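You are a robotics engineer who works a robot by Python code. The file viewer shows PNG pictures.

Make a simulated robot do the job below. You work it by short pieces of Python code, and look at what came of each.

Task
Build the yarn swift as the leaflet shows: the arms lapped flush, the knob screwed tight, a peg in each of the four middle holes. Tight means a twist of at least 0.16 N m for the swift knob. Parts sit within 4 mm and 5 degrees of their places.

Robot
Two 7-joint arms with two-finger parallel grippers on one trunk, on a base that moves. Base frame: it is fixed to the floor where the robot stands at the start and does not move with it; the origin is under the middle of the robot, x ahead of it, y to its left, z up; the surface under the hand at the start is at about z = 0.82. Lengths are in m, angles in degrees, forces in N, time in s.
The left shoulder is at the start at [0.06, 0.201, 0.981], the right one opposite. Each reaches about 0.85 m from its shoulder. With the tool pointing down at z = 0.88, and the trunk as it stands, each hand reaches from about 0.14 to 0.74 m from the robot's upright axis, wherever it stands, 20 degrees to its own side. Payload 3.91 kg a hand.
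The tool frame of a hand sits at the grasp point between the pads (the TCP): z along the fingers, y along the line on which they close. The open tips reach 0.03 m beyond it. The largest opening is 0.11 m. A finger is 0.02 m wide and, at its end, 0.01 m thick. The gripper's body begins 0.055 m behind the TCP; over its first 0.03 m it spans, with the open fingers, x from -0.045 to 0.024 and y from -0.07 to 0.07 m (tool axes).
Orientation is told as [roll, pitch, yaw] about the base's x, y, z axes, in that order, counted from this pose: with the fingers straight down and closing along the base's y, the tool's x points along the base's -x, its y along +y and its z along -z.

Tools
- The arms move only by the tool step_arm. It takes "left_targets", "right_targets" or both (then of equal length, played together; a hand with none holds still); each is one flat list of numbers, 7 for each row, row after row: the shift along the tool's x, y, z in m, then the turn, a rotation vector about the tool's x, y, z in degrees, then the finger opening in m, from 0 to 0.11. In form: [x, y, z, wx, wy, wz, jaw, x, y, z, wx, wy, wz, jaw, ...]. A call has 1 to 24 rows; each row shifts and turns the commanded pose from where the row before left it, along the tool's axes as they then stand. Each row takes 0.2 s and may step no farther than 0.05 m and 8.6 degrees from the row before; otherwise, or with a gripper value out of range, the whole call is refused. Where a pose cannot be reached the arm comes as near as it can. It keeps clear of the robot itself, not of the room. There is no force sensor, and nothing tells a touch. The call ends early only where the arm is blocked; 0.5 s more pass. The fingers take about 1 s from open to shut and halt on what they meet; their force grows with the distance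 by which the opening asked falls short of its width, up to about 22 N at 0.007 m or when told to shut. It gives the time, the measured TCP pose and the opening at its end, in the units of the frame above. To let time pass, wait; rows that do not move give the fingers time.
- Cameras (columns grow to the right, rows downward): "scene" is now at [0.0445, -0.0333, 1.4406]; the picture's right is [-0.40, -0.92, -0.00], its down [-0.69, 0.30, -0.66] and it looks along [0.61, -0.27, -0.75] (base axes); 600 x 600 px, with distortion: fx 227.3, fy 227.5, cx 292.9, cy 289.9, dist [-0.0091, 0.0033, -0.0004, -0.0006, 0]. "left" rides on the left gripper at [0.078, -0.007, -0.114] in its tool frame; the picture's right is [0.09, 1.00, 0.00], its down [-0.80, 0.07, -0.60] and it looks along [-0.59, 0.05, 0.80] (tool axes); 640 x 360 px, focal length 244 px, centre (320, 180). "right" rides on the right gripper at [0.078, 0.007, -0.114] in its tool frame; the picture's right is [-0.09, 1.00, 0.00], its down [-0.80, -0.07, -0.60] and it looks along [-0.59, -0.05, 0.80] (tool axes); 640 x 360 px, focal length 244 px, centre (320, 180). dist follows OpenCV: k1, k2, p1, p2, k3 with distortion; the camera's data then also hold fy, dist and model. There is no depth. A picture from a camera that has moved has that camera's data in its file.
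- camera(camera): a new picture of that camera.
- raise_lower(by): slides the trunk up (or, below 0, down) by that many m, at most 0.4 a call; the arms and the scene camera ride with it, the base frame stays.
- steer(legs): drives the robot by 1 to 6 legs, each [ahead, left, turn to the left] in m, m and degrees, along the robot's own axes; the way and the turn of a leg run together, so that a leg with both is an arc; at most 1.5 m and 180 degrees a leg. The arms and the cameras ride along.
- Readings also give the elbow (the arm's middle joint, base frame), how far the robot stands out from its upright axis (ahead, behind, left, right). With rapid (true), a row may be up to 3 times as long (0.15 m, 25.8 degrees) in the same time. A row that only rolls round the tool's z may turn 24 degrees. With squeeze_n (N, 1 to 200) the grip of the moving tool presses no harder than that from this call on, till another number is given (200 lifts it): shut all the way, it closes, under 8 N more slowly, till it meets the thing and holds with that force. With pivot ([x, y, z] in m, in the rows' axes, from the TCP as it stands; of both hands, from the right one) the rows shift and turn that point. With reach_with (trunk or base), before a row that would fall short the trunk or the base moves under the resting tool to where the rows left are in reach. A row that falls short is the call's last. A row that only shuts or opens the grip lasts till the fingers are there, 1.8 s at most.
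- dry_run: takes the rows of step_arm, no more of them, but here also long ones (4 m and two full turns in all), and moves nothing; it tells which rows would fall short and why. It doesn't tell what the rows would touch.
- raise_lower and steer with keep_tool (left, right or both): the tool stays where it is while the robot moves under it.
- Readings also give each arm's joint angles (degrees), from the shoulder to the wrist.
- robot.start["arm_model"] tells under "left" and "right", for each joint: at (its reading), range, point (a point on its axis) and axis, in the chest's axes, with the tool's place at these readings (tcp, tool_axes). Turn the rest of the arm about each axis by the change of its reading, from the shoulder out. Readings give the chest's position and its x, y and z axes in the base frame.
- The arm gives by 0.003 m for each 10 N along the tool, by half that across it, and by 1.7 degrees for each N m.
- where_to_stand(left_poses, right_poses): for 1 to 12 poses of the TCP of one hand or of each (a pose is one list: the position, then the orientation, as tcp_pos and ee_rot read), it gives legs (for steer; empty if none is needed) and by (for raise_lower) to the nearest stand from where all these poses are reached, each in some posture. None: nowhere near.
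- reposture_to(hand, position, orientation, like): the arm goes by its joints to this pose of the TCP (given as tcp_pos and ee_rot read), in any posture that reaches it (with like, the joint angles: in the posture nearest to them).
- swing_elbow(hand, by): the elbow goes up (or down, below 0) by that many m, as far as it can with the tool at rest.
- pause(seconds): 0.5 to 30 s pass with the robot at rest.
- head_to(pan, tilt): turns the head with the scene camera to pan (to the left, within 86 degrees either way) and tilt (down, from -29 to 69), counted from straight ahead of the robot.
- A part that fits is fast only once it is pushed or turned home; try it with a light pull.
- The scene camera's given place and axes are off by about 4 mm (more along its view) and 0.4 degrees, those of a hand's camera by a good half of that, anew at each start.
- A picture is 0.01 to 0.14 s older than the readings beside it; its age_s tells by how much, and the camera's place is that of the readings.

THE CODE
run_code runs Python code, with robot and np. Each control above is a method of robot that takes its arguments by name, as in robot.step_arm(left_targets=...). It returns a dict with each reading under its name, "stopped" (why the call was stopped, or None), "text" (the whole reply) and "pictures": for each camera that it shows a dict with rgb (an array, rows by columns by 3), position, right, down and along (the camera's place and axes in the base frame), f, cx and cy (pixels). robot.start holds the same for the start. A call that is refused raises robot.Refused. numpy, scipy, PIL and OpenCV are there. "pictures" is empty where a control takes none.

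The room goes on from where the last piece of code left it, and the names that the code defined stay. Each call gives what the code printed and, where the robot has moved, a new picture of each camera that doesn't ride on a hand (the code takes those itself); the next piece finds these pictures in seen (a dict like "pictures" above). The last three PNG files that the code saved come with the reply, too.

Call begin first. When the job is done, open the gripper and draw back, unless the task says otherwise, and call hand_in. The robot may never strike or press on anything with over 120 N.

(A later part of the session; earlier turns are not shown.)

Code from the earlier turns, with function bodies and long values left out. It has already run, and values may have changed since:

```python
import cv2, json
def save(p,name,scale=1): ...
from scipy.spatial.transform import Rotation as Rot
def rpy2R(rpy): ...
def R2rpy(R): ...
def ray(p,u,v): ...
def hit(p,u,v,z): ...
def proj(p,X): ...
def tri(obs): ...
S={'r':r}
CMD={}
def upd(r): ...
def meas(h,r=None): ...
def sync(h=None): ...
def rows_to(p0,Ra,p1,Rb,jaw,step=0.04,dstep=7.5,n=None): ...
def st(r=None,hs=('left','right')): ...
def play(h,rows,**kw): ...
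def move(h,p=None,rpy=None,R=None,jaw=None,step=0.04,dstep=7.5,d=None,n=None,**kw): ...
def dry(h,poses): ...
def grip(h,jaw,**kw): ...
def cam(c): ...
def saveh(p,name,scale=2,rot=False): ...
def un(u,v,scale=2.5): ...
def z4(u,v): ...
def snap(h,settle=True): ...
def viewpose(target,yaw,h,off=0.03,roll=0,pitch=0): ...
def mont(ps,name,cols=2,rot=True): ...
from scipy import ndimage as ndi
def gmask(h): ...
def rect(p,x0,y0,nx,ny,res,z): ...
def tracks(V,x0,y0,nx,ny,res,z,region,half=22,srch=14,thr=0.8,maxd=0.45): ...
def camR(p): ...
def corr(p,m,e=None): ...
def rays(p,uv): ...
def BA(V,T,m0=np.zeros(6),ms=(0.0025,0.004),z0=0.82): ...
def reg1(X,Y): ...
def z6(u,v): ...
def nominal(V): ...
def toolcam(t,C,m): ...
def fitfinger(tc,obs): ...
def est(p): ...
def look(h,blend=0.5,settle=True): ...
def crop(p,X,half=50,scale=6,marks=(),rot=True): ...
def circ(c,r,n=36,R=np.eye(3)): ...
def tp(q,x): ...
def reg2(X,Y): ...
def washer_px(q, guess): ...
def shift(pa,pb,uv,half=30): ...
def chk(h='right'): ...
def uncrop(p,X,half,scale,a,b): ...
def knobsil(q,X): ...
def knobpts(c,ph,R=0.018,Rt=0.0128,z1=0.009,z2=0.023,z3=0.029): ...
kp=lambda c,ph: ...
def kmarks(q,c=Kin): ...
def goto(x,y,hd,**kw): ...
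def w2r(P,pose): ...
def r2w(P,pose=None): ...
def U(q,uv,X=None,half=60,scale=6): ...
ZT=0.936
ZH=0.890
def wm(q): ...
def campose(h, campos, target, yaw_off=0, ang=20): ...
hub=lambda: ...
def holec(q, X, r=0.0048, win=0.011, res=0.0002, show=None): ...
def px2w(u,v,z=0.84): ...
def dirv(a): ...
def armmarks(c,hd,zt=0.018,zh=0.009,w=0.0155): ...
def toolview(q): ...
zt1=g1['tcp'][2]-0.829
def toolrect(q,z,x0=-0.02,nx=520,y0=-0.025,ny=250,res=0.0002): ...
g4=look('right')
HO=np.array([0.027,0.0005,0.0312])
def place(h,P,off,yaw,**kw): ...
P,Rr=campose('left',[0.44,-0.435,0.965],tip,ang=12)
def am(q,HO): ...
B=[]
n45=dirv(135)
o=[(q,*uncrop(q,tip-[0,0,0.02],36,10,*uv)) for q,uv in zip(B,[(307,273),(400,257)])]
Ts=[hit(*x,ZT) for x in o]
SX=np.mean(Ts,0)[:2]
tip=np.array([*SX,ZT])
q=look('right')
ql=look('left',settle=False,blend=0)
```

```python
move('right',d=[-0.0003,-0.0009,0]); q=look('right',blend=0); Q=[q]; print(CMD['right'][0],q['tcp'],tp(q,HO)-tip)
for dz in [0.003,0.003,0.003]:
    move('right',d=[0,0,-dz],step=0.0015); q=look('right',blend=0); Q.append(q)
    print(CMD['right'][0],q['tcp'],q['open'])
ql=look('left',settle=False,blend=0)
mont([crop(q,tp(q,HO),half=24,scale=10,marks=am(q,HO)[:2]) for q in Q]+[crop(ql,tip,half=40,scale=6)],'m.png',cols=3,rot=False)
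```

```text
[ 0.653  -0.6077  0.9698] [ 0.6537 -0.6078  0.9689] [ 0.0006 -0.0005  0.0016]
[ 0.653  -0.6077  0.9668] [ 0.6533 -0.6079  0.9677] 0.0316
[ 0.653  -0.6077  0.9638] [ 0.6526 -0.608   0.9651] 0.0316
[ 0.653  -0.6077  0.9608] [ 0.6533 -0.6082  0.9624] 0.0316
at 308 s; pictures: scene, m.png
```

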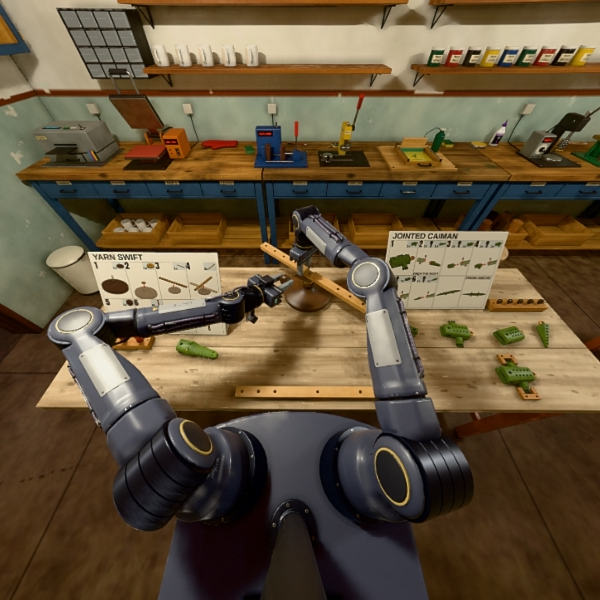

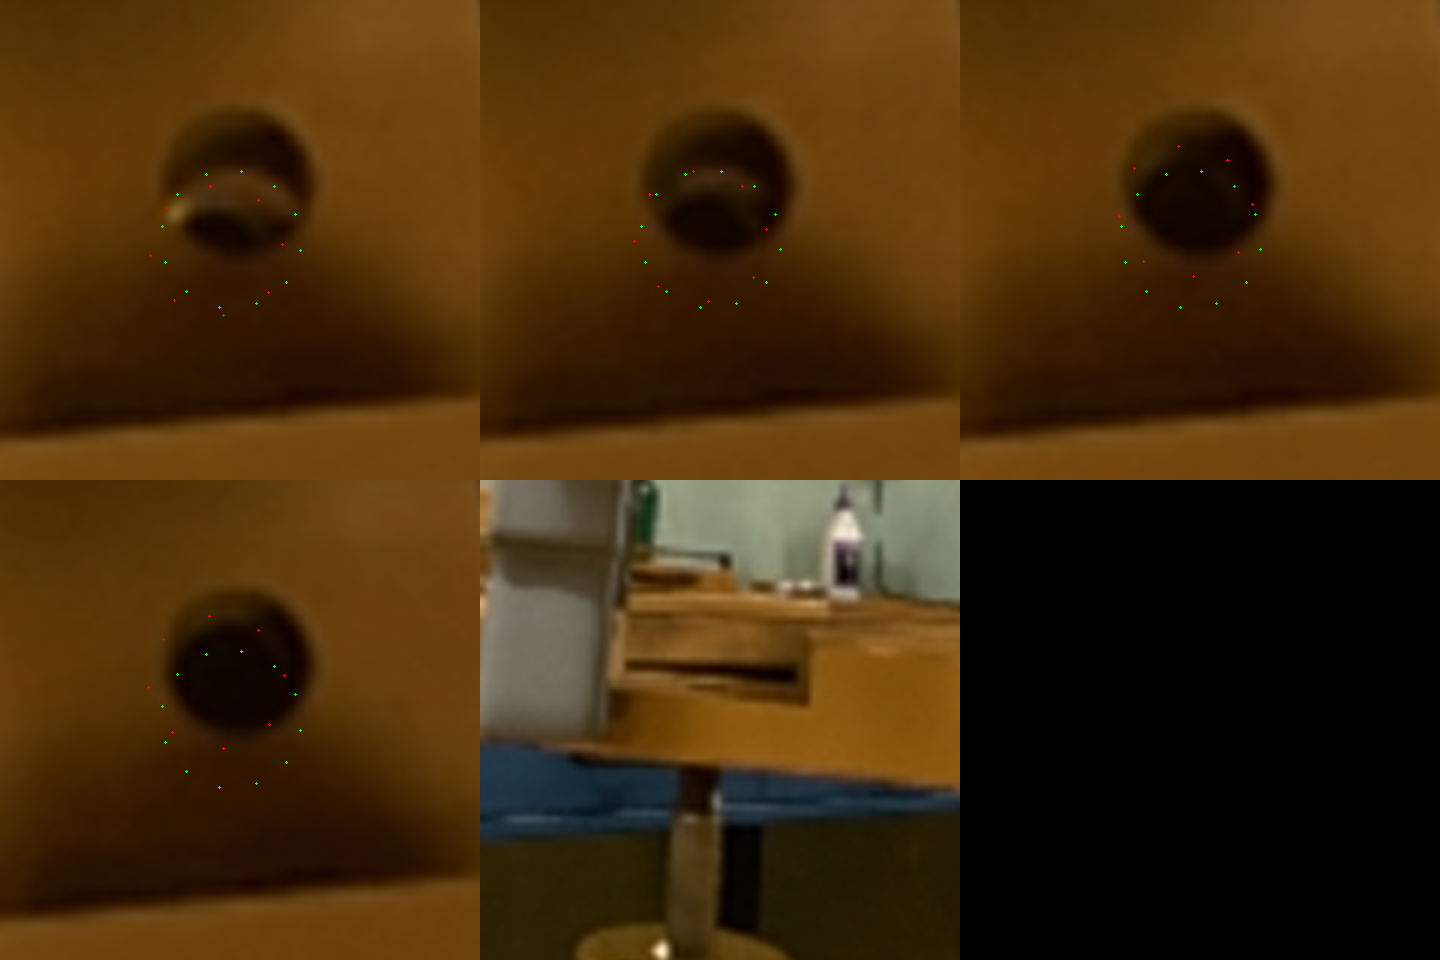

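```python
Q=[]
for dz in [0.008,0.008,0.008,0.005,0.002]:
    move('right',d=[0,0,-dz],step=0.002); q=look('right',blend=0); Q.append(q)
    print(CMD['right'][0],q['tcp'],R2rpy(q['R']),q['open'])
    if q['tcp'][2]-CMD['right'][0][2]>0.004: break
ql=look('left',settle=False,blend=0)
mont([crop(q,tp(q,HO),half=48,scale=5) for q in Q]+[crop(ql,tip-[0,0,0.025],half=40,scale=6)],'m.png',cols=3,rot=False)
```

```text
[ 0.653  -0.6077  0.9528] [ 0.6528 -0.6083  0.953 ] [-0.06   -0.1621 44.9212] 0.0316
[ 0.653  -0.6077  0.9448] [ 0.6526 -0.6088  0.9509] [-0.558  -0.3232 45.0005] 0.0319
at 312 s; pictures: scene, m.png
```

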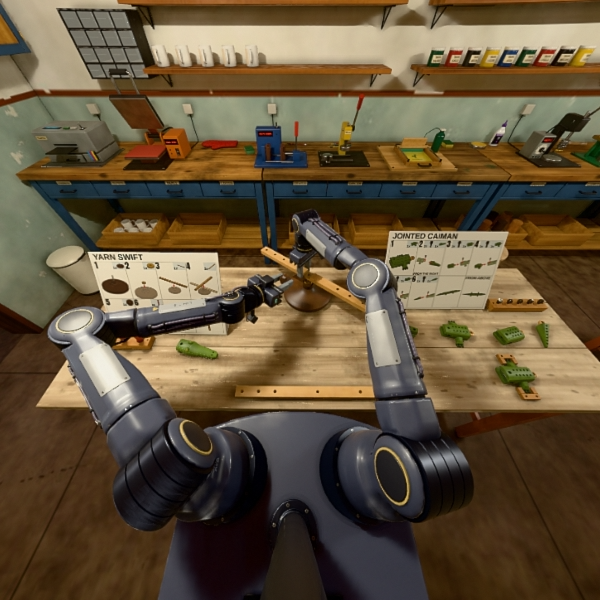

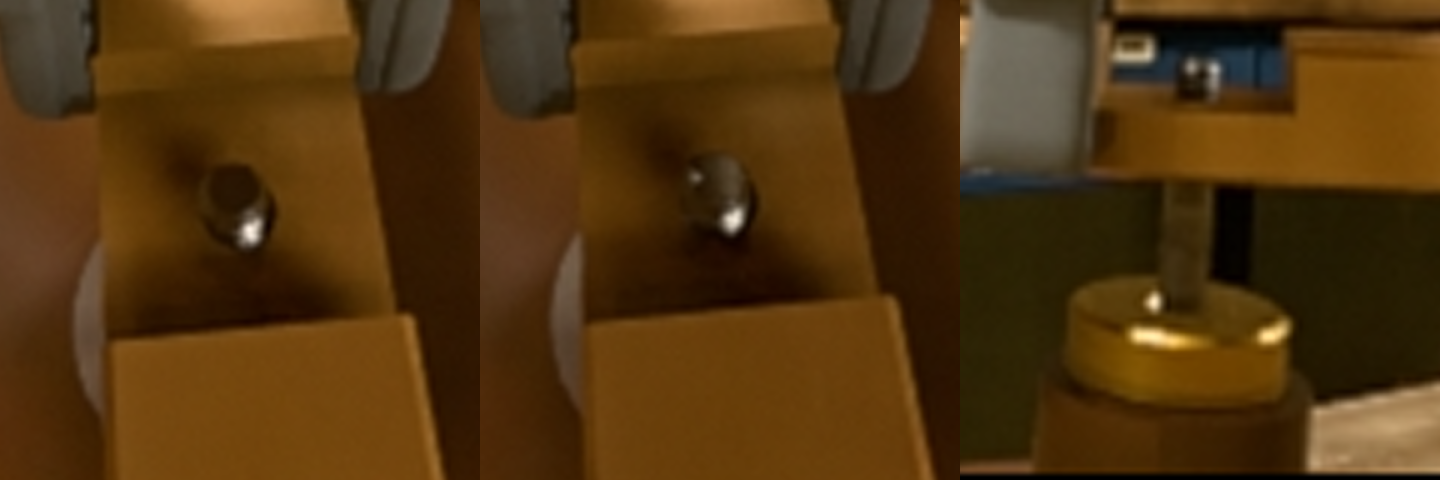

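```python
move('right',d=[0,0,0.0085],step=0.002); q=look('right',blend=0); ql=look('left',settle=False,blend=0)
print(CMD['right'][0],q['tcp'],R2rpy(q['R']),q['open'])
save(np.vstack([toolrect(x,zt1-0.009) for x in (g4,q)]),'m.png',2)
def planerect(q,O,e1,e2,n1,n2,res):
    a,b=np.meshgrid(np.arange(n1)-n1/2,np.arange(n2)-n2/2)
    P=np.array(O)+res*(a.reshape(-1,1)*e1+b.reshape(-1,1)*e2); uv=proj(q,P).reshape(n2,n1,2).astype(np.float32)
    return cv2.remap(q['rgb'],uv[...,0],uv[...,1],cv2.INTER_CUBIC)
save(planerect(ql,tip-[0,0,0.015]+0.016*n45,-dirv(45),np.array([0,0,-1.]),1500,330,0.00036),'l.png')
```

```text
[ 0.653  -0.6077  0.9533] [ 0.6535 -0.6077  0.9533] [-0.0088 -0.2626 44.9006] 0.0318
at 313 s; pictures: scene, m.png, l.png
```

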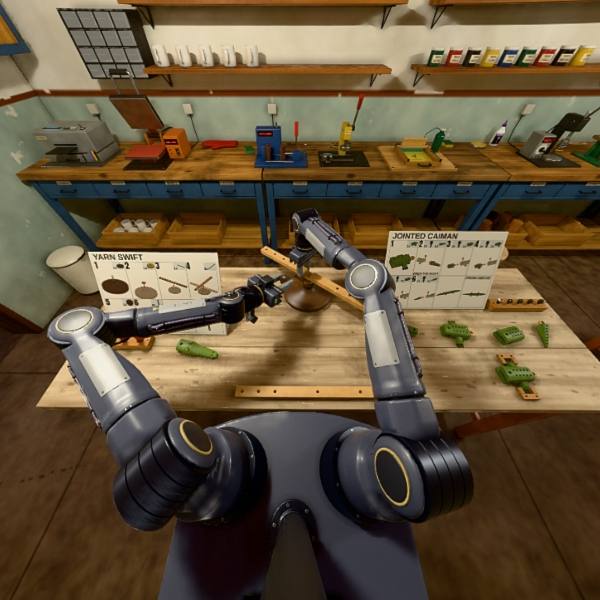

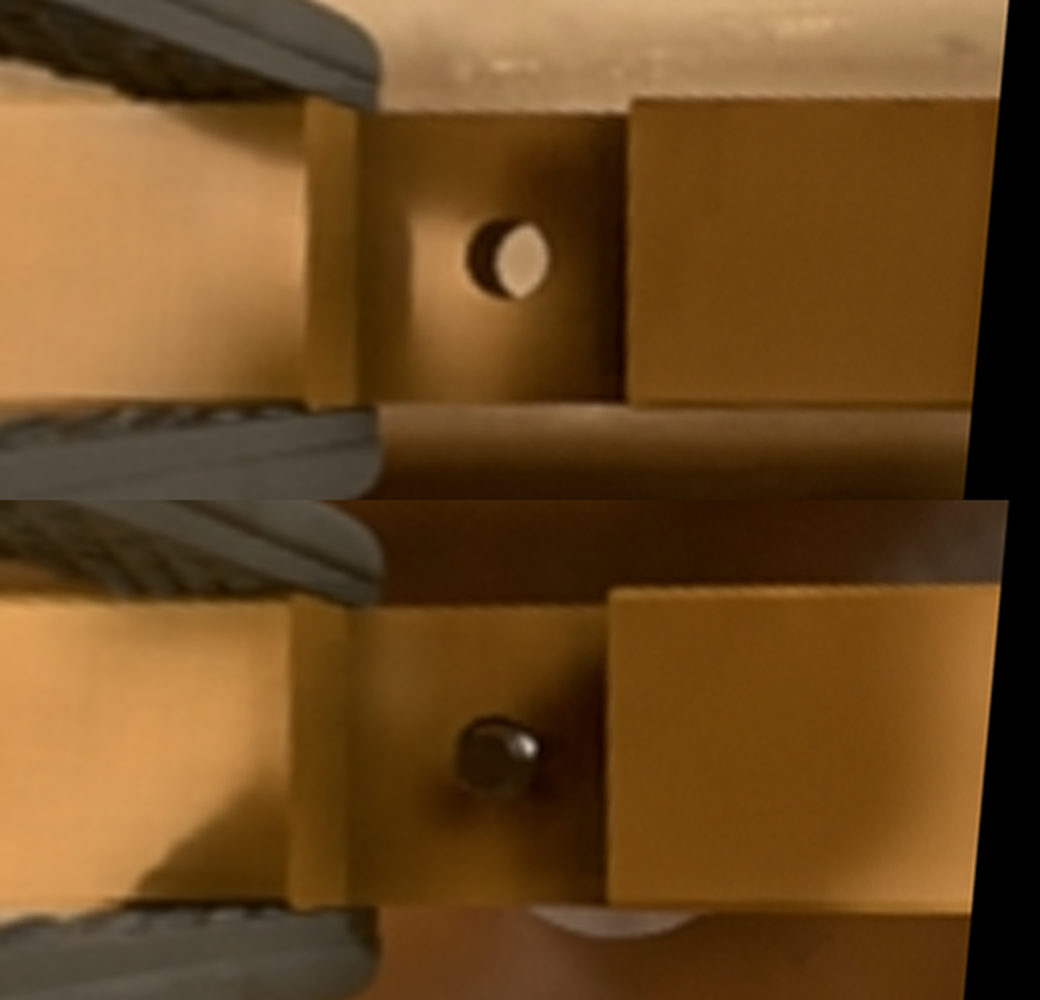

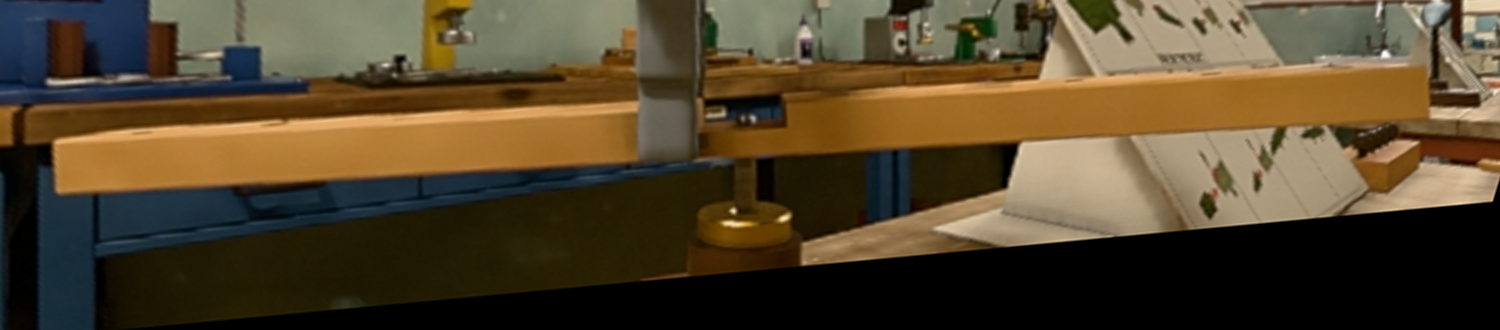

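```python
def turn(h,piv,rv,d=(0,0,0),n=3):
    p,R=CMD[h]; Rn=R@Rot.from_rotvec(np.radians(rv)).as_matrix(); P=p+R@np.array(piv)
    return move(h,P-Rn@np.array(piv)+np.array(d),R=Rn,n=n)
turn('right',[0.027,0,0.026],[0,-3.1,0],d=[0,0,0.001],n=4)
q=look('right',blend=0); ql=look('left',settle=False,blend=0)
print(CMD['right'][0],q['tcp'],R2rpy(q['R']),q['open'])
save(planerect(ql,tip-[0,0,0.015]+0.016*n45,-dirv(45),np.array([0,0,-1.]),1500,330,0.00036),'l.png')
mont([crop(q,tp(q,HO),half=30,scale=12),crop(ql,tip-[0,0,0.012],half=30,scale=12)],'m.png',rot=False)
```

```text
[ 0.652  -0.6087  0.9557] [ 0.6517 -0.6084  0.9561] [-0.1094 -3.2349 45.3274] 0.0318
at 315 s; pictures: scene, l.png, m.png
```

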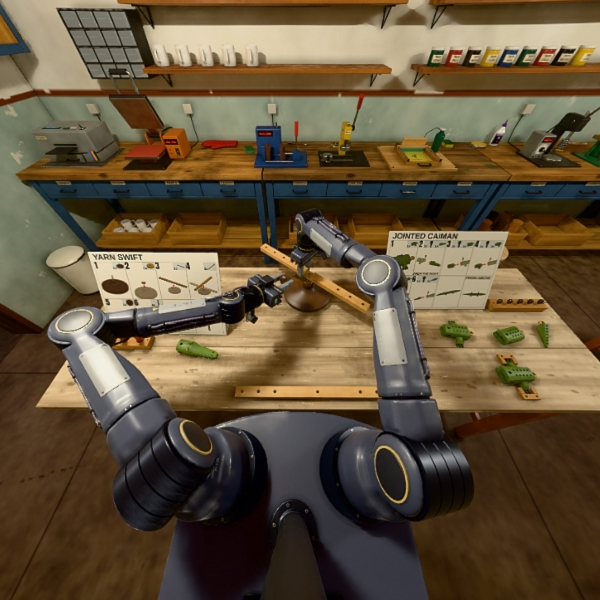

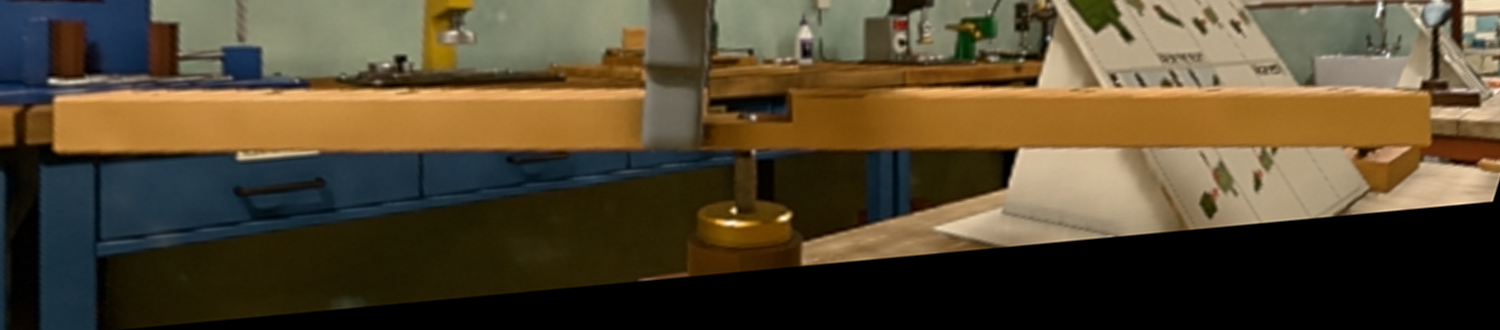

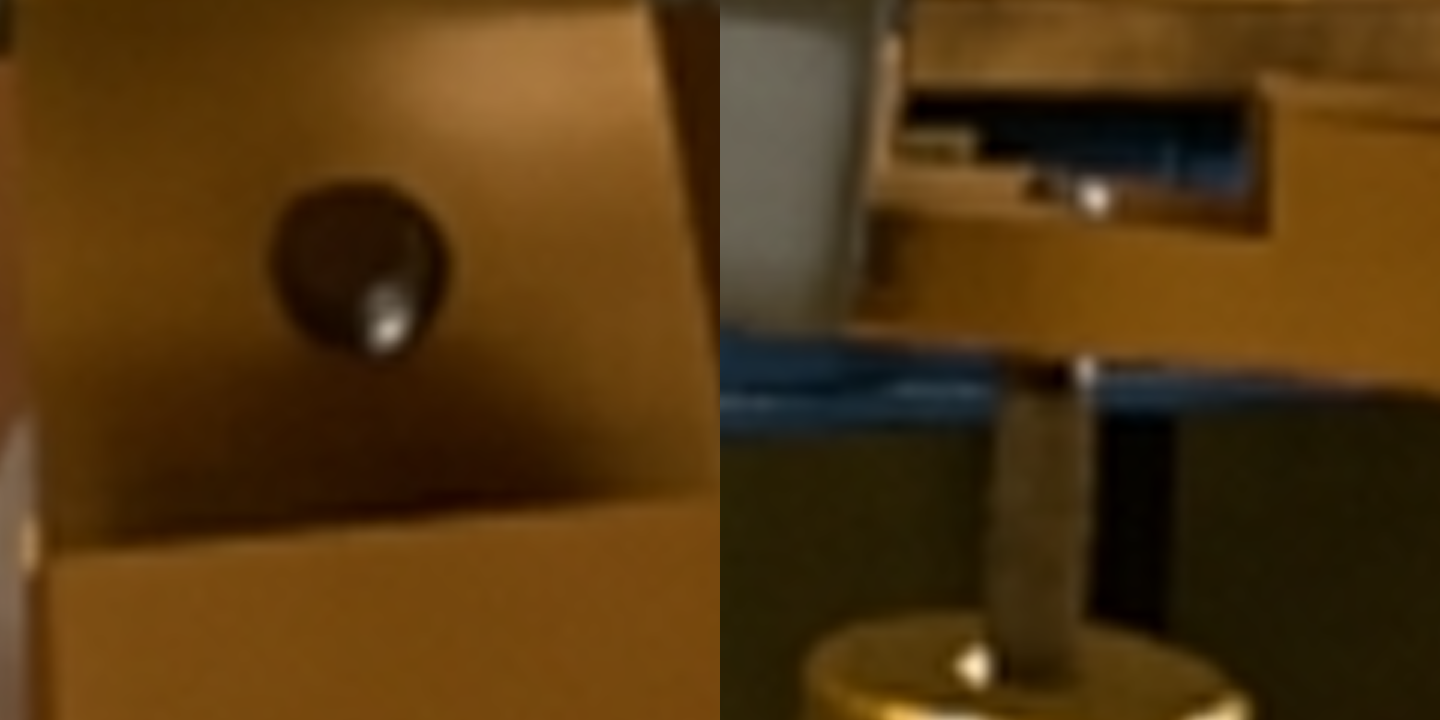

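```python
def armheight(ql,yaw=45,z0=0.905,z1=0.95,spots=(-0.2,-0.1,0.045,0.10)):
    # height of the arm's lower front edge at a few places along it
    e=dirv(yaw); n=dirv(yaw+90); 
    if (ql['position']-tip)@n<0: n=-n
    out=[]
    for s in spots:
        zz=np.arange(z1,z0,-0.0002); acc=0
        for ds in np.linspace(-0.008,0.008,9):
            P=np.array([*SX,0])+0.016*n-(s+ds)*e+np.outer(zz,[0,0,1]); uv=proj(ql,P)
            im=ql['rgb'].astype(float); f=im[...,0]-im[...,2]*1.3
            acc=acc+ndi.map_coordinates(f,[uv[:,1],uv[:,0]],order=1)
        g=ndi.gaussian_filter1d(acc,3,order=1); out.append(round(zz[np.argmin(g)]*1000,1))
    return out
print(armheight(ql,spots=(-0.2,-0.1,0.045,0.075)))
move('right',d=0.0004*n45+0.0005*dirv(45))
for k in range(5):
    move('right',d=[0,0,-0.0015]); q=look('right',blend=0); ql=look('left',settle=False,blend=0)
    hs=armheight(ql,spots=(-0.2,-0.1,0.045,0.075)); print(CMD['right'][0],q['tcp'],hs)
    if q['tcp'][2]-CMD['right'][0][2]>0.0025: break
mont([crop(q,tp(q,HO),half=30,scale=12),crop(ql,tip-[0,0,0.012],half=30,scale=12)],'m.png',rot=False)
```

```text
[np.float64(925.0), np.float64(926.0), np.float64(926.6), np.float64(926.8)]
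[ 0.6521 -0.608   0.9542] [ 0.6521 -0.6088  0.955 ] [np.float64(923.2), np.float64(923.8), np.float64(924.6), np.float64(924.8)]
[ 0.6521 -0.608   0.9527] [ 0.6532 -0.6085  0.9533] [np.float64(921.6), np.float64(922.2), np.float64(923.0), np.float64(923.0)]
[ 0.6521 -0.608   0.9512] [ 0.6524 -0.6087  0.9521] [np.float64(920.6), np.float64(921.0), np.float64(922.0), np.float64(922.2)]
[ 0.6521 -0.608   0.9497] [ 0.6521 -0.6088  0.9521] [np.float64(920.0), np.float64(920.8), np.float64(921.8), np.float64(922.0)]
[ 0.6521 -0.608   0.9482] [ 0.6522 -0.6093  0.952 ] [np.float64(919.8), np.float64(920.6), np.float64(922.2), np.float64(922.4)]
at 320 s; pictures: scene, m.png
```

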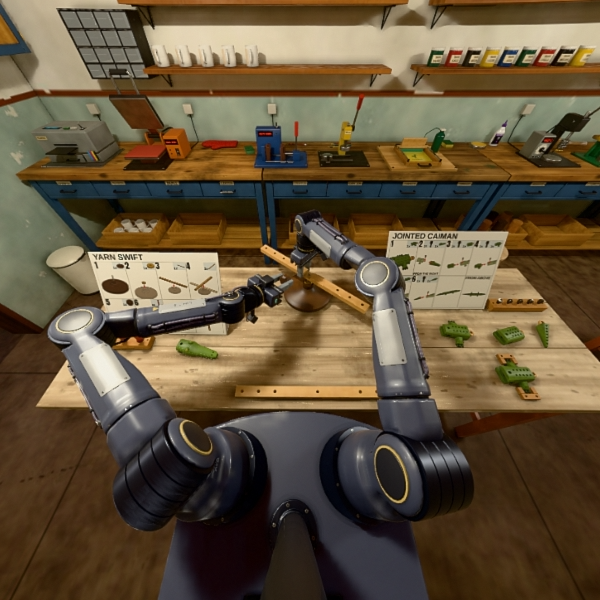

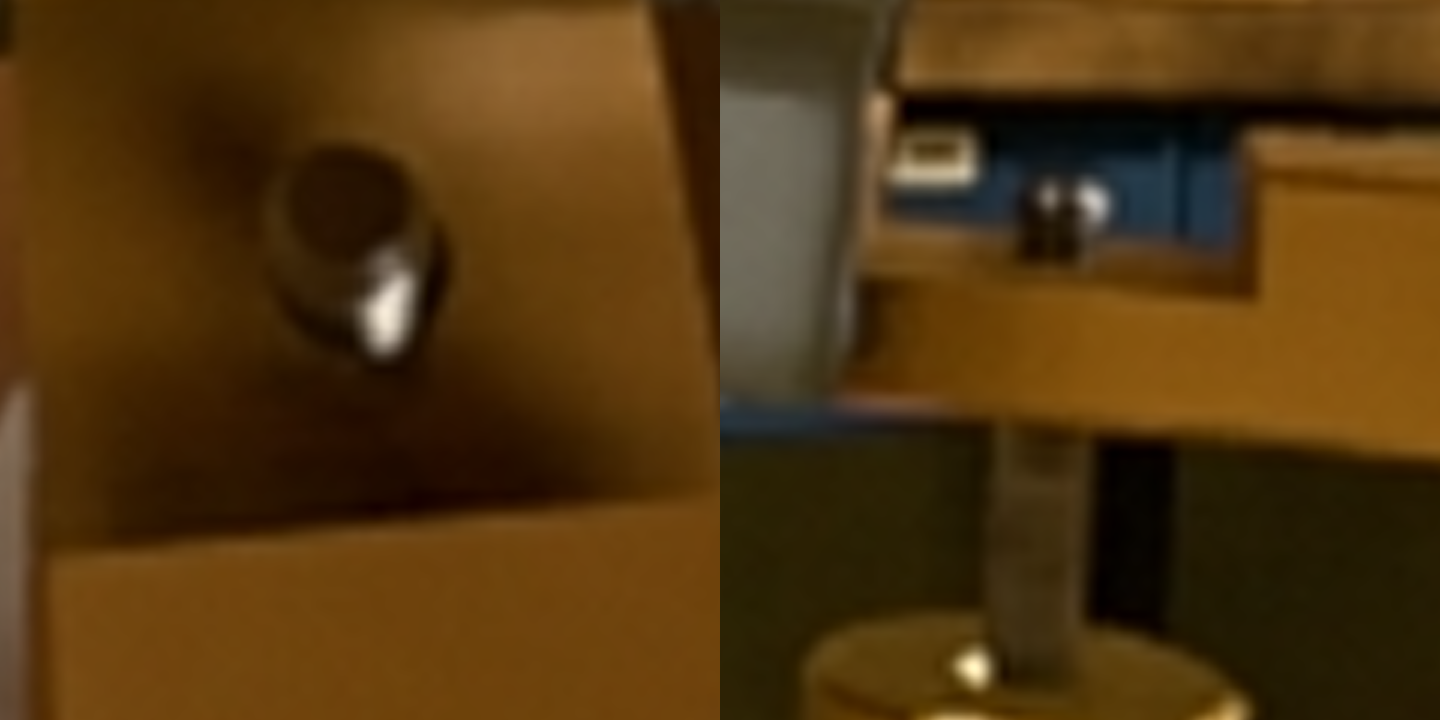

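```python
move('right',d=[0,0,0.0017])
def ah(): 
    ql=look('left',settle=False,blend=0); return np.array(armheight(ql,z0=0.895,z1=0.935,spots=(-0.2,-0.1,0.045,0.075))),ql
h0,ql=ah(); print(h0); Q=[]
for k in range(4):
    move('right',d=0.0005*n45); q=look('right',blend=0); Q.append(q); hs,ql=ah(); print(CMD['right'][0],q['tcp'],hs)
    if hs[1:3].mean()<h0[1:3].mean()-0.7: print('dropped'); break
mont([crop(q,tp(q,HO),half=20,scale=10) for q in Q],'m.png',cols=4,rot=False)
```

```text
[920.  920.8 922.  922.2]
[ 0.6517 -0.6077  0.9499] [ 0.6522 -0.6092  0.952 ] [919.4 920.6 922.2 922.4]
[ 0.6514 -0.6073  0.9499] [ 0.6511 -0.6078  0.9491] [917.6 918.  919.  919.2]
dropped
at 322 s; pictures: scene, m.png
```

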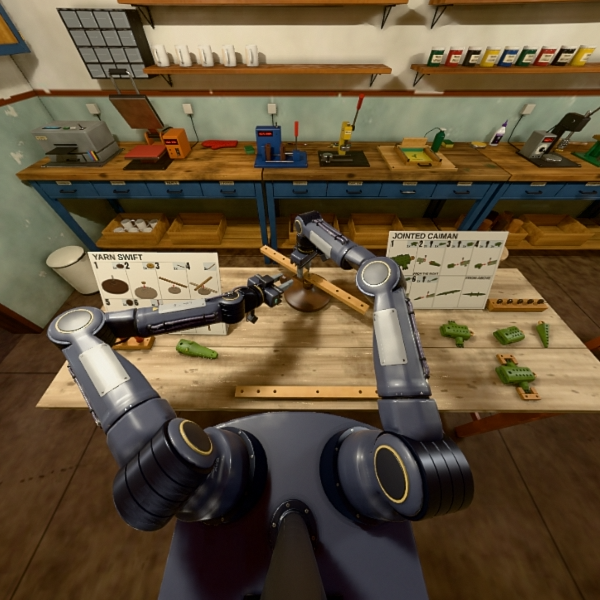

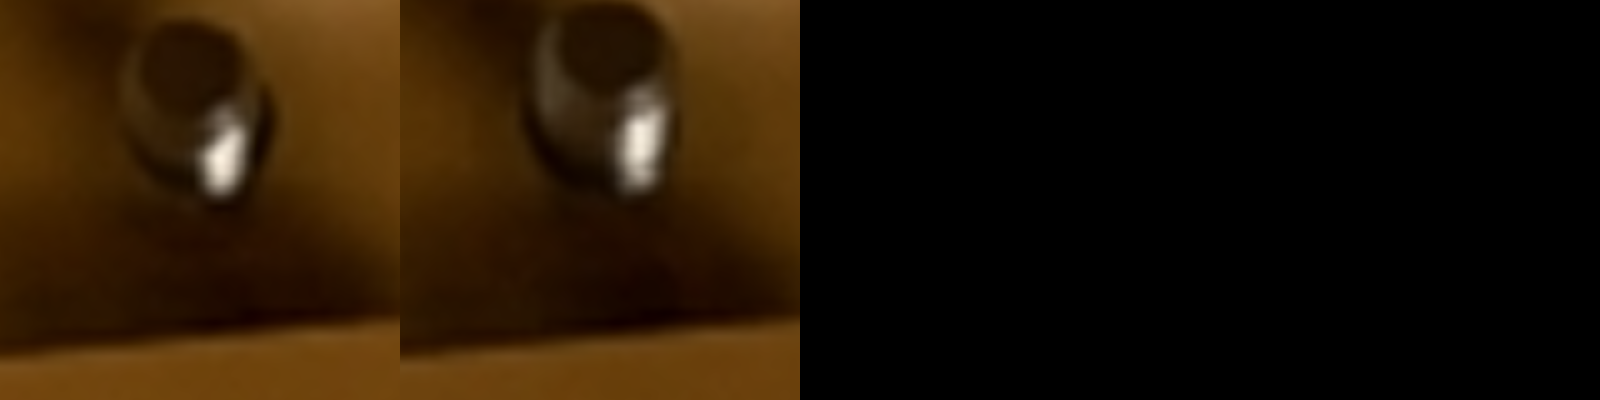

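```python
prev=hs[1:3].mean()
for k in range(9):
    move('right',d=[0,0,-0.0025],step=0.00125); q=look('right',blend=0); ql=look('left',settle=False,blend=0)
    hs=np.array(armheight(ql,z0=prev/1000-0.009,z1=prev/1000+0.005,spots=(-0.2,-0.1,0.045,0.075))); print(CMD['right'][0],q['tcp'],hs)
    prev=hs[1:3].mean()
    if q['tcp'][2]-CMD['right'][0][2]>0.0018: break
save(planerect(ql,tip-[0,0,0.025]+0.016*n45,-dirv(45),np.array([0,0,-1.]),1500,330,0.00036),'l.png')
mont([crop(q,tp(q,HO),half=45,scale=8),crop(ql,tip-[0,0,0.025],half=30,scale=12)],'m.png',rot=False)
```

```text
[ 0.6514 -0.6073  0.9474] [ 0.6509 -0.608   0.9482] [916.7 917.1 918.1 918.3]
[ 0.6514 -0.6073  0.9449] [ 0.6524 -0.608   0.9459] [914.2 914.8 915.8 915.8]
[ 0.6514 -0.6073  0.9424] [ 0.6507 -0.6083  0.9434] [911.7 912.3 913.3 913.3]
[ 0.6514 -0.6073  0.9399] [ 0.6508 -0.6082  0.941 ] [909.4 910.2 911.  911.2]
[ 0.6514 -0.6073  0.9374] [ 0.6522 -0.6084  0.9379] [906.8 907.2 908.4 908.8]
[ 0.6514 -0.6073  0.9349] [ 0.6526 -0.6083  0.937 ] [905.2 905.8 906.8 907.4]
at 329 s; pictures: scene, l.png, m.png
```

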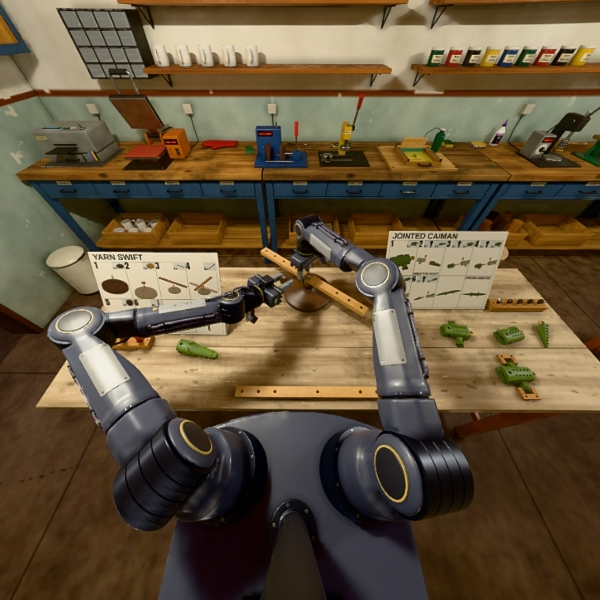

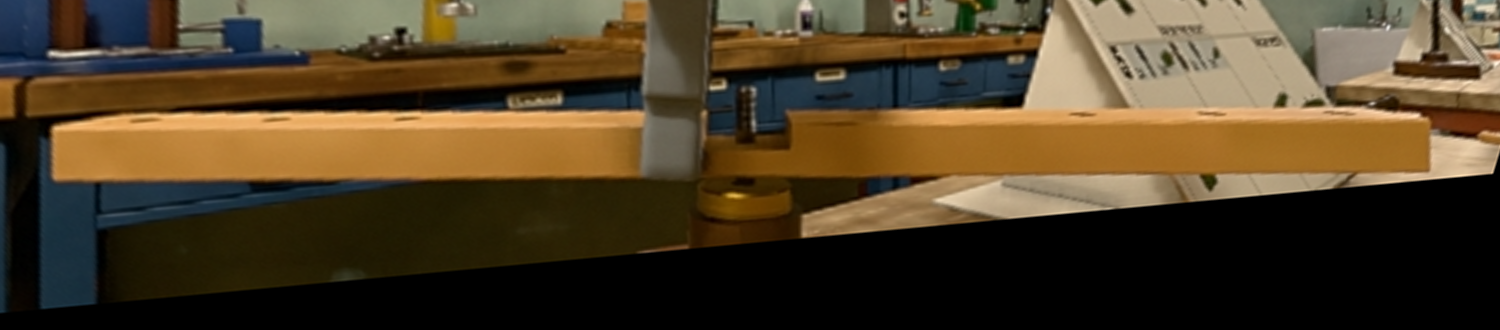

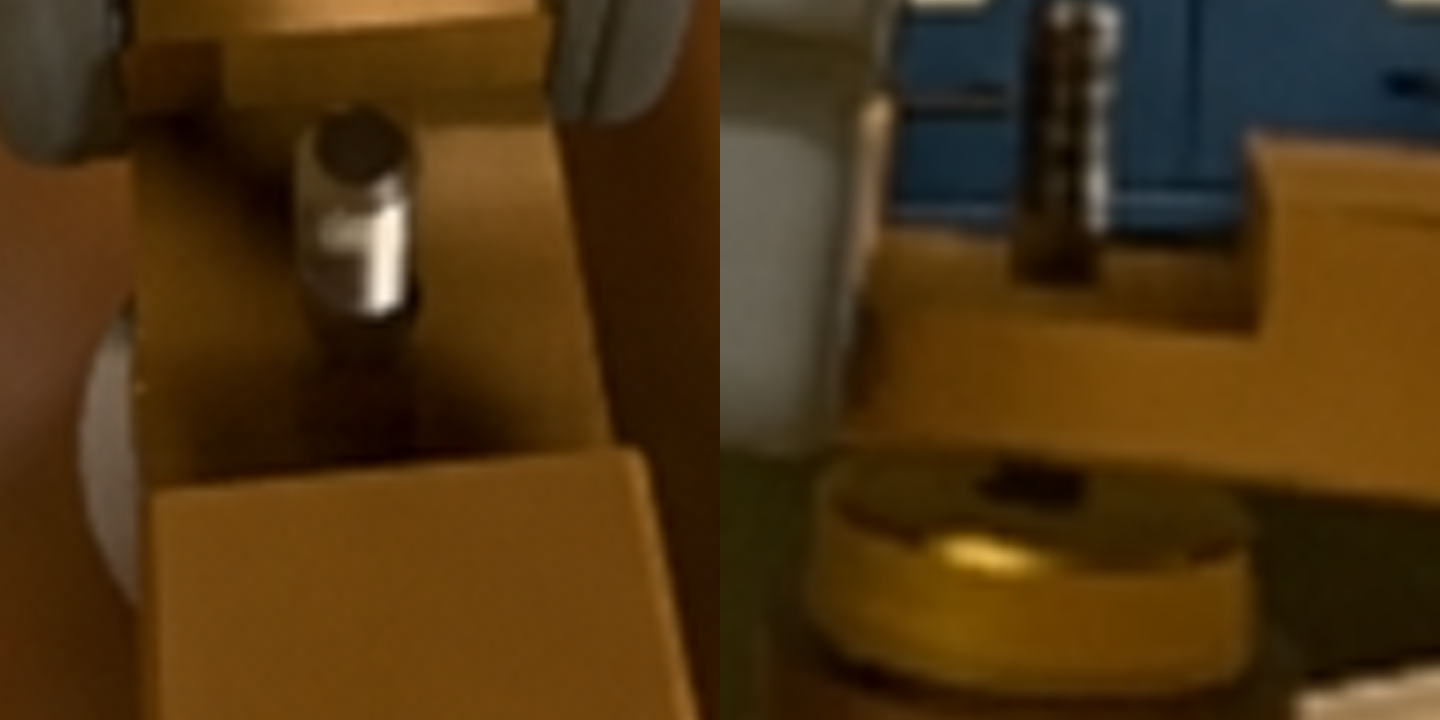

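```python
turn('right',[0.027,0,0.026],[0,-0.4,0],n=1)
for k in range(5):
    move('right',d=[0,0,-0.0015]); q=look('right',blend=0); ql=look('left',settle=False,blend=0)
    hs=np.array(armheight(ql,z0=prev/1000-0.006,z1=prev/1000+0.004,spots=(-0.2,-0.1,0.045,0.075))); print(CMD['right'][0],q['tcp'],hs)
    prev=hs[1:3].mean()
    if q['tcp'][2]-CMD['right'][0][2]>0.0028: break
mont([crop(q,tp(q,HO),half=45,scale=8),crop(ql,tip-[0,0,0.025],half=30,scale=12)],'m.png',rot=False)
```

```text
[ 0.6512 -0.6075  0.9336] [ 0.6512 -0.6091  0.9348] [904.1 903.9 904.3 904.3]
[ 0.6512 -0.6075  0.9321] [ 0.6512 -0.608   0.9336] [902.7 902.5 902.9 903.1]
[ 0.6512 -0.6075  0.9306] [ 0.6504 -0.6075  0.9319] [901.5 901.3 901.9 902.1]
[ 0.6512 -0.6075  0.9291] [ 0.6513 -0.6077  0.9307] [900.6 900.6 901.4 901.6]
[ 0.6512 -0.6075  0.9276] [ 0.6511 -0.6077  0.9307] [900.6 900.4 901.2 901.4]
at 335 s; pictures: scene, m.png
```

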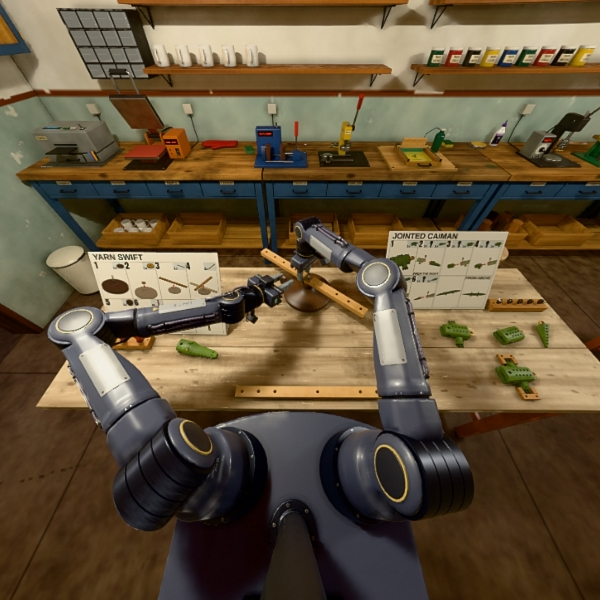

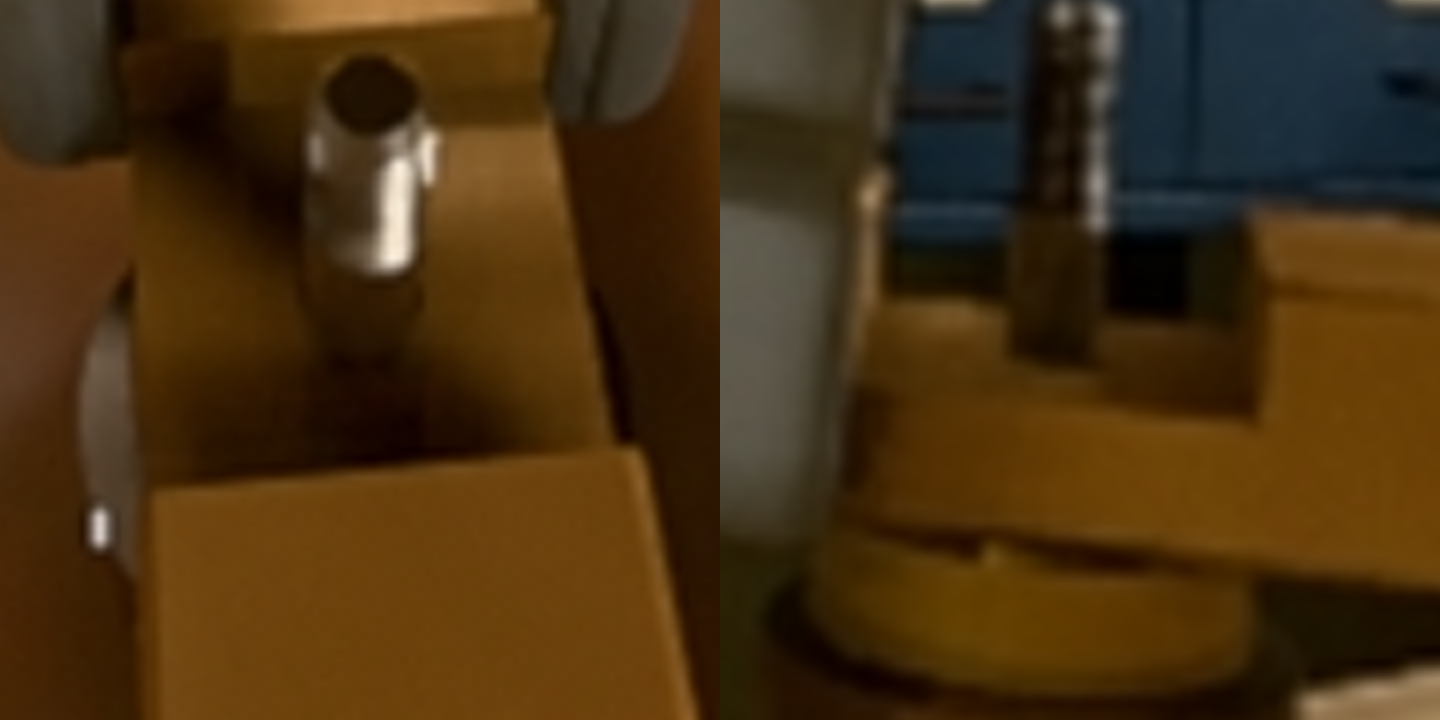

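```python
move('right',d=[0,0,0.002]); grip('right',0.036); grip('right',0.055)
move('right',d=[0,0,0.06],step=0.015); q=look('right'); ql=look('left',settle=False,blend=0)
print(armheight(ql,z0=0.893,z1=0.907,spots=(-0.2,-0.1,0.045,0.075)))
save(planerect(ql,tip-[0,0,0.025]+0.016*n45,-dirv(45),np.array([0,0,-1.]),1500,330,0.00036),'l.png')
move('left',[0.43,-0.42,1.07],[0,-45,-35],step=0.03); move('left',[0.35,-0.30,1.13],[0,-10,-10],step=0.03); chk('left')
move('right',[0.60,-0.66,1.06],[0,-10,-45]); q2=look('right')
mont([q,q2],'m.png')
```

```text
[np.float64(900.6), np.float64(900.4), np.float64(901.2), np.float64(901.4)]
left open 0.0346 [0.3489, -0.2991, 1.1304]
at 346 s; pictures: scene, l.png, m.png
```

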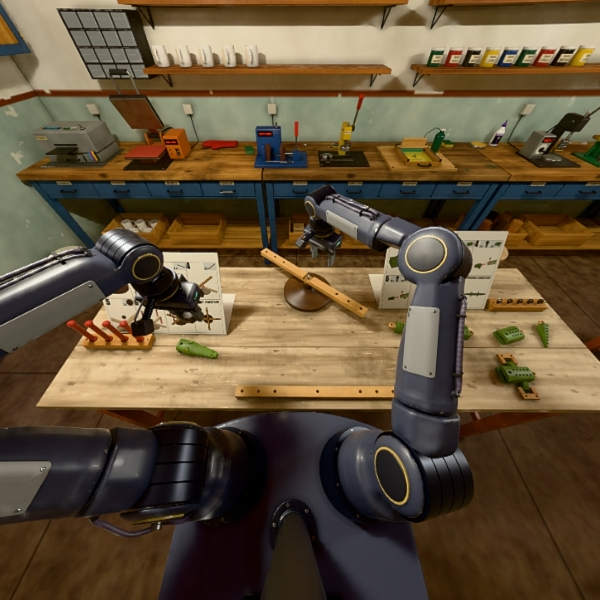

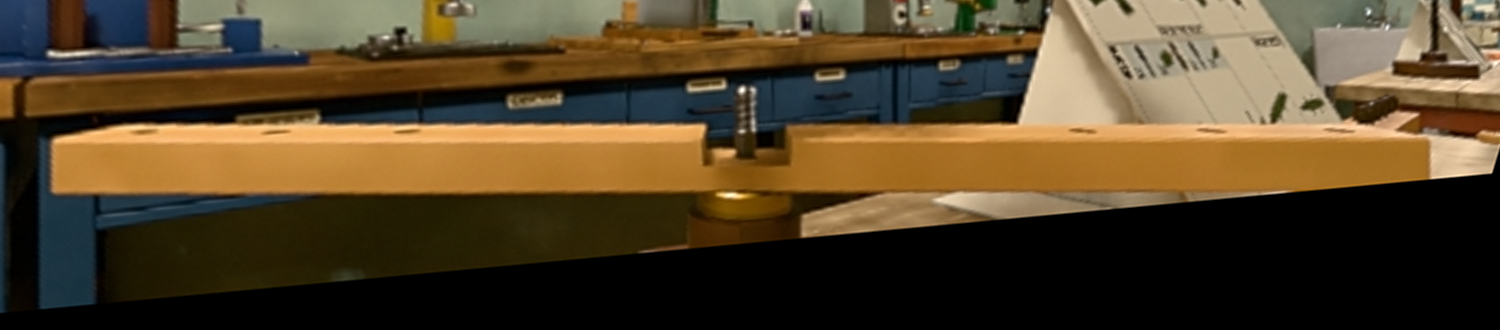

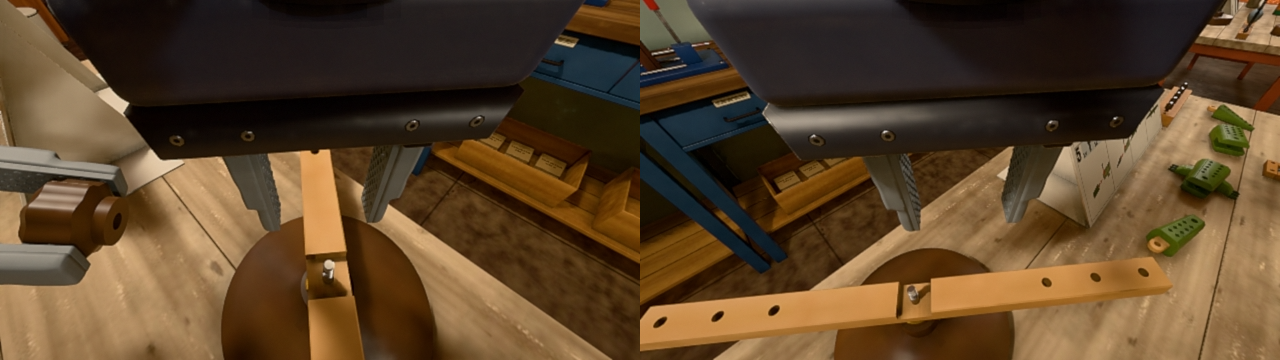

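```python
def arm_holes(q,hd,z=0.9195,c=None):
    c=SX if c is None else c; out=[]
    for s in (-0.23,-0.18,-0.13,0.13,0.18,0.23):
        X=np.array([*c,z])+s*dirv(hd); h=holec(q,X,r=0.0046,win=0.012)
        if h is not None: out.append((s,h[0],h[1]))
    return out
o=arm_holes(q2,45.5)
for s,P,r_ in o: print(s,P,round(r_*2000,1),np.linalg.norm(P[:2]-SX).round(4),np.degrees(np.arctan2(*(np.sign(s)*(P[:2]-SX))[::-1])).round(2))
move('right',[0.42,-0.66,1.06],[0,0,-60])
r=goto(-0.10,-0.52,-4.2)
C2=np.array([0.234,-0.612,0.82]); h2=85.7-180
G=C2+0.030*dirv(h2)
dry('right',[([G[0],G[1],0.95],[0,0,h2]),([G[0],G[1],0.852],[0,0,h2])])
move('right',[G[0]+0.02,G[1],1.0],[0,0,0]); A2=[look('right')]
print(S['r']['right_joint angles'])
o=arm_holes(A2[0],85.7,z=0.839,c=C2[:2])
for s,P,r_ in o: print(s,P,round(r_*2000,1))
saveh(A2[0],'r.png',2,rot=True)
```

```text
-0.23 [ 0.473  -0.788   0.9195] 9.2 0.2283 45.21
-0.18 [ 0.5077 -0.753   0.9195] 9.2 0.179 45.22
-0.13 [ 0.5425 -0.718   0.9195] 9.2 0.1296 45.24
0.13 [ 0.7244 -0.5348  0.9195] 9.0 0.1285 45.16
0.18 [ 0.7594 -0.4994  0.9195] 8.9 0.1783 45.21
None [-0.0954, -0.5145, -3.9] 0.0346 0.0545
every row is in reach
[6.9, 28.6, 37.9, 119.3, -42.5, 57.1, 54.7]
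-0.23 [ 0.2166 -0.8387  0.839 ] 9.1
-0.18 [ 0.2205 -0.7894  0.839 ] 9.1
-0.13 [ 0.2245 -0.7399  0.839 ] 9.1
0.13 [ 0.245 -0.482  0.839] 9.0
0.18 [ 0.2489 -0.4322  0.839 ] 9.0
0.23 [ 0.2529 -0.3823  0.839 ] 8.9
at 351 s; pictures: scene, r.png
```

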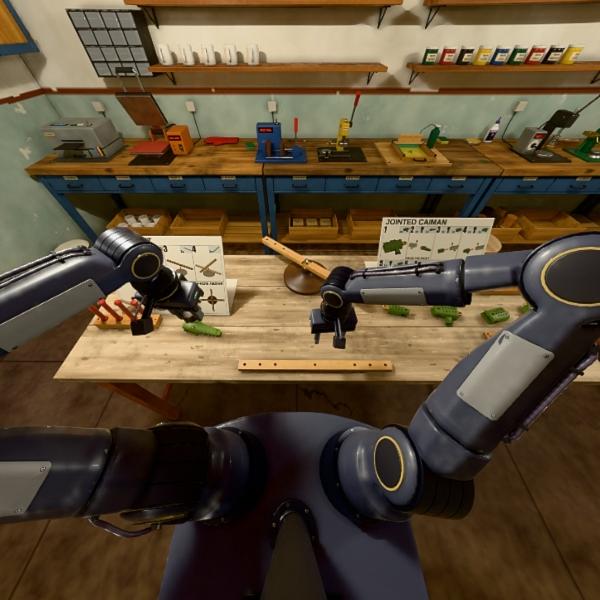

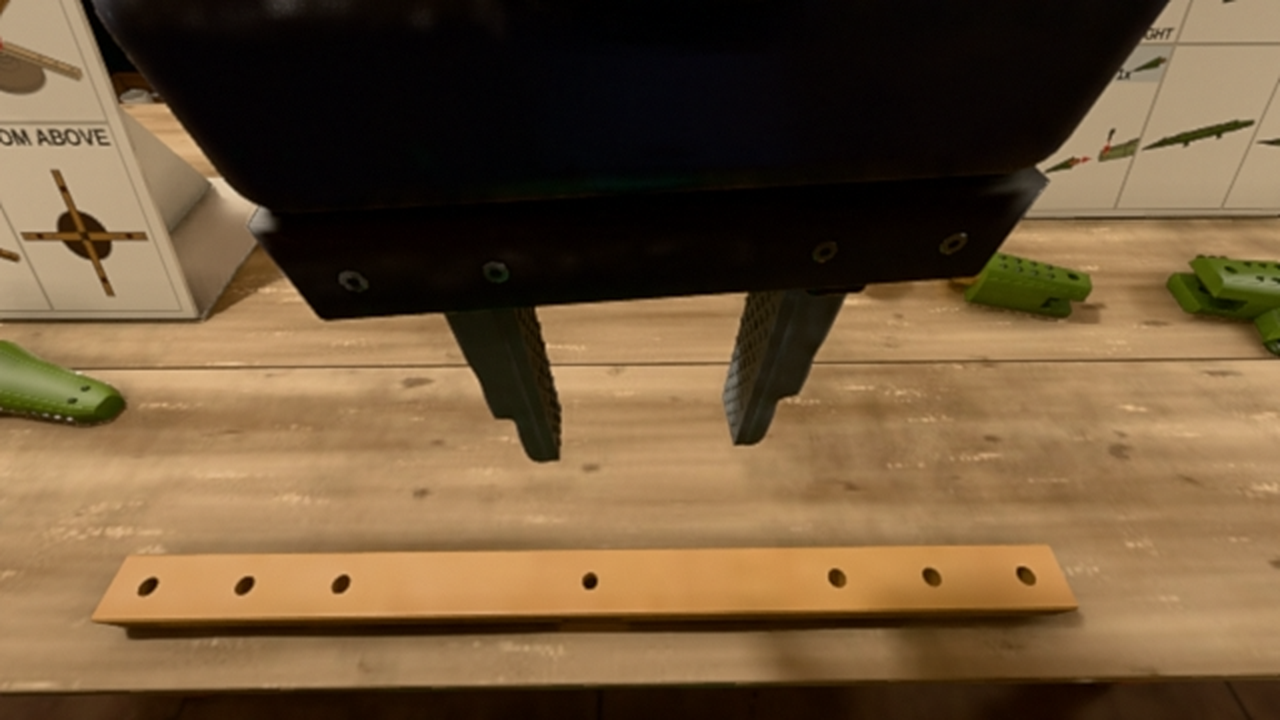

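```python
C2=np.array([0.2347,-0.6107,0.82]); h2=85.45-180
G=C2+0.0305*dirv(h2)
move('right',[G[0],G[1],0.90],[0,0,h2]); q1=look('right'); print(S['r']['right_joint angles'])
move('right',[G[0],G[1],0.875],[0,0,h2],step=0.015); q2=look('right'); print(q2['tcp'],R2rpy(q2['R']))
cs=[holec(q,C2+[0,0,0.019],r=0.0043) for q in (q1,q2)]; print(cs)
C2[:2]=np.mean([c[0][:2] for c in cs],0); G=C2+0.0305*dirv(h2)
move('right',[G[0],G[1],0.8525],[0,0,h2],step=0.008); q3=look('right'); print(q3['tcp'])
mont([crop(q,C2+0.01*dirv(h2),half=70,scale=5,marks=armmarks(C2,h2,zt=0.019,zh=0.019,w=0.016)) for q in (q2,q3)],'m.png',rot=False)
```

```text
[-13.6, 38.0, 6.4, 126.3, -47.6, 32.0, 153.4]
[ 0.2329 -0.641   0.8732] [  0.0947   0.1527 -94.4382]
[(array([ 0.2334, -0.6116,  0.839 ]), np.float64(0.004191899744707526)), (array([ 0.2342, -0.6115,  0.839 ]), np.float64(0.004186894533008051))]
[ 0.2314 -0.6411  0.8532]
at 357 s; pictures: scene, m.png
```

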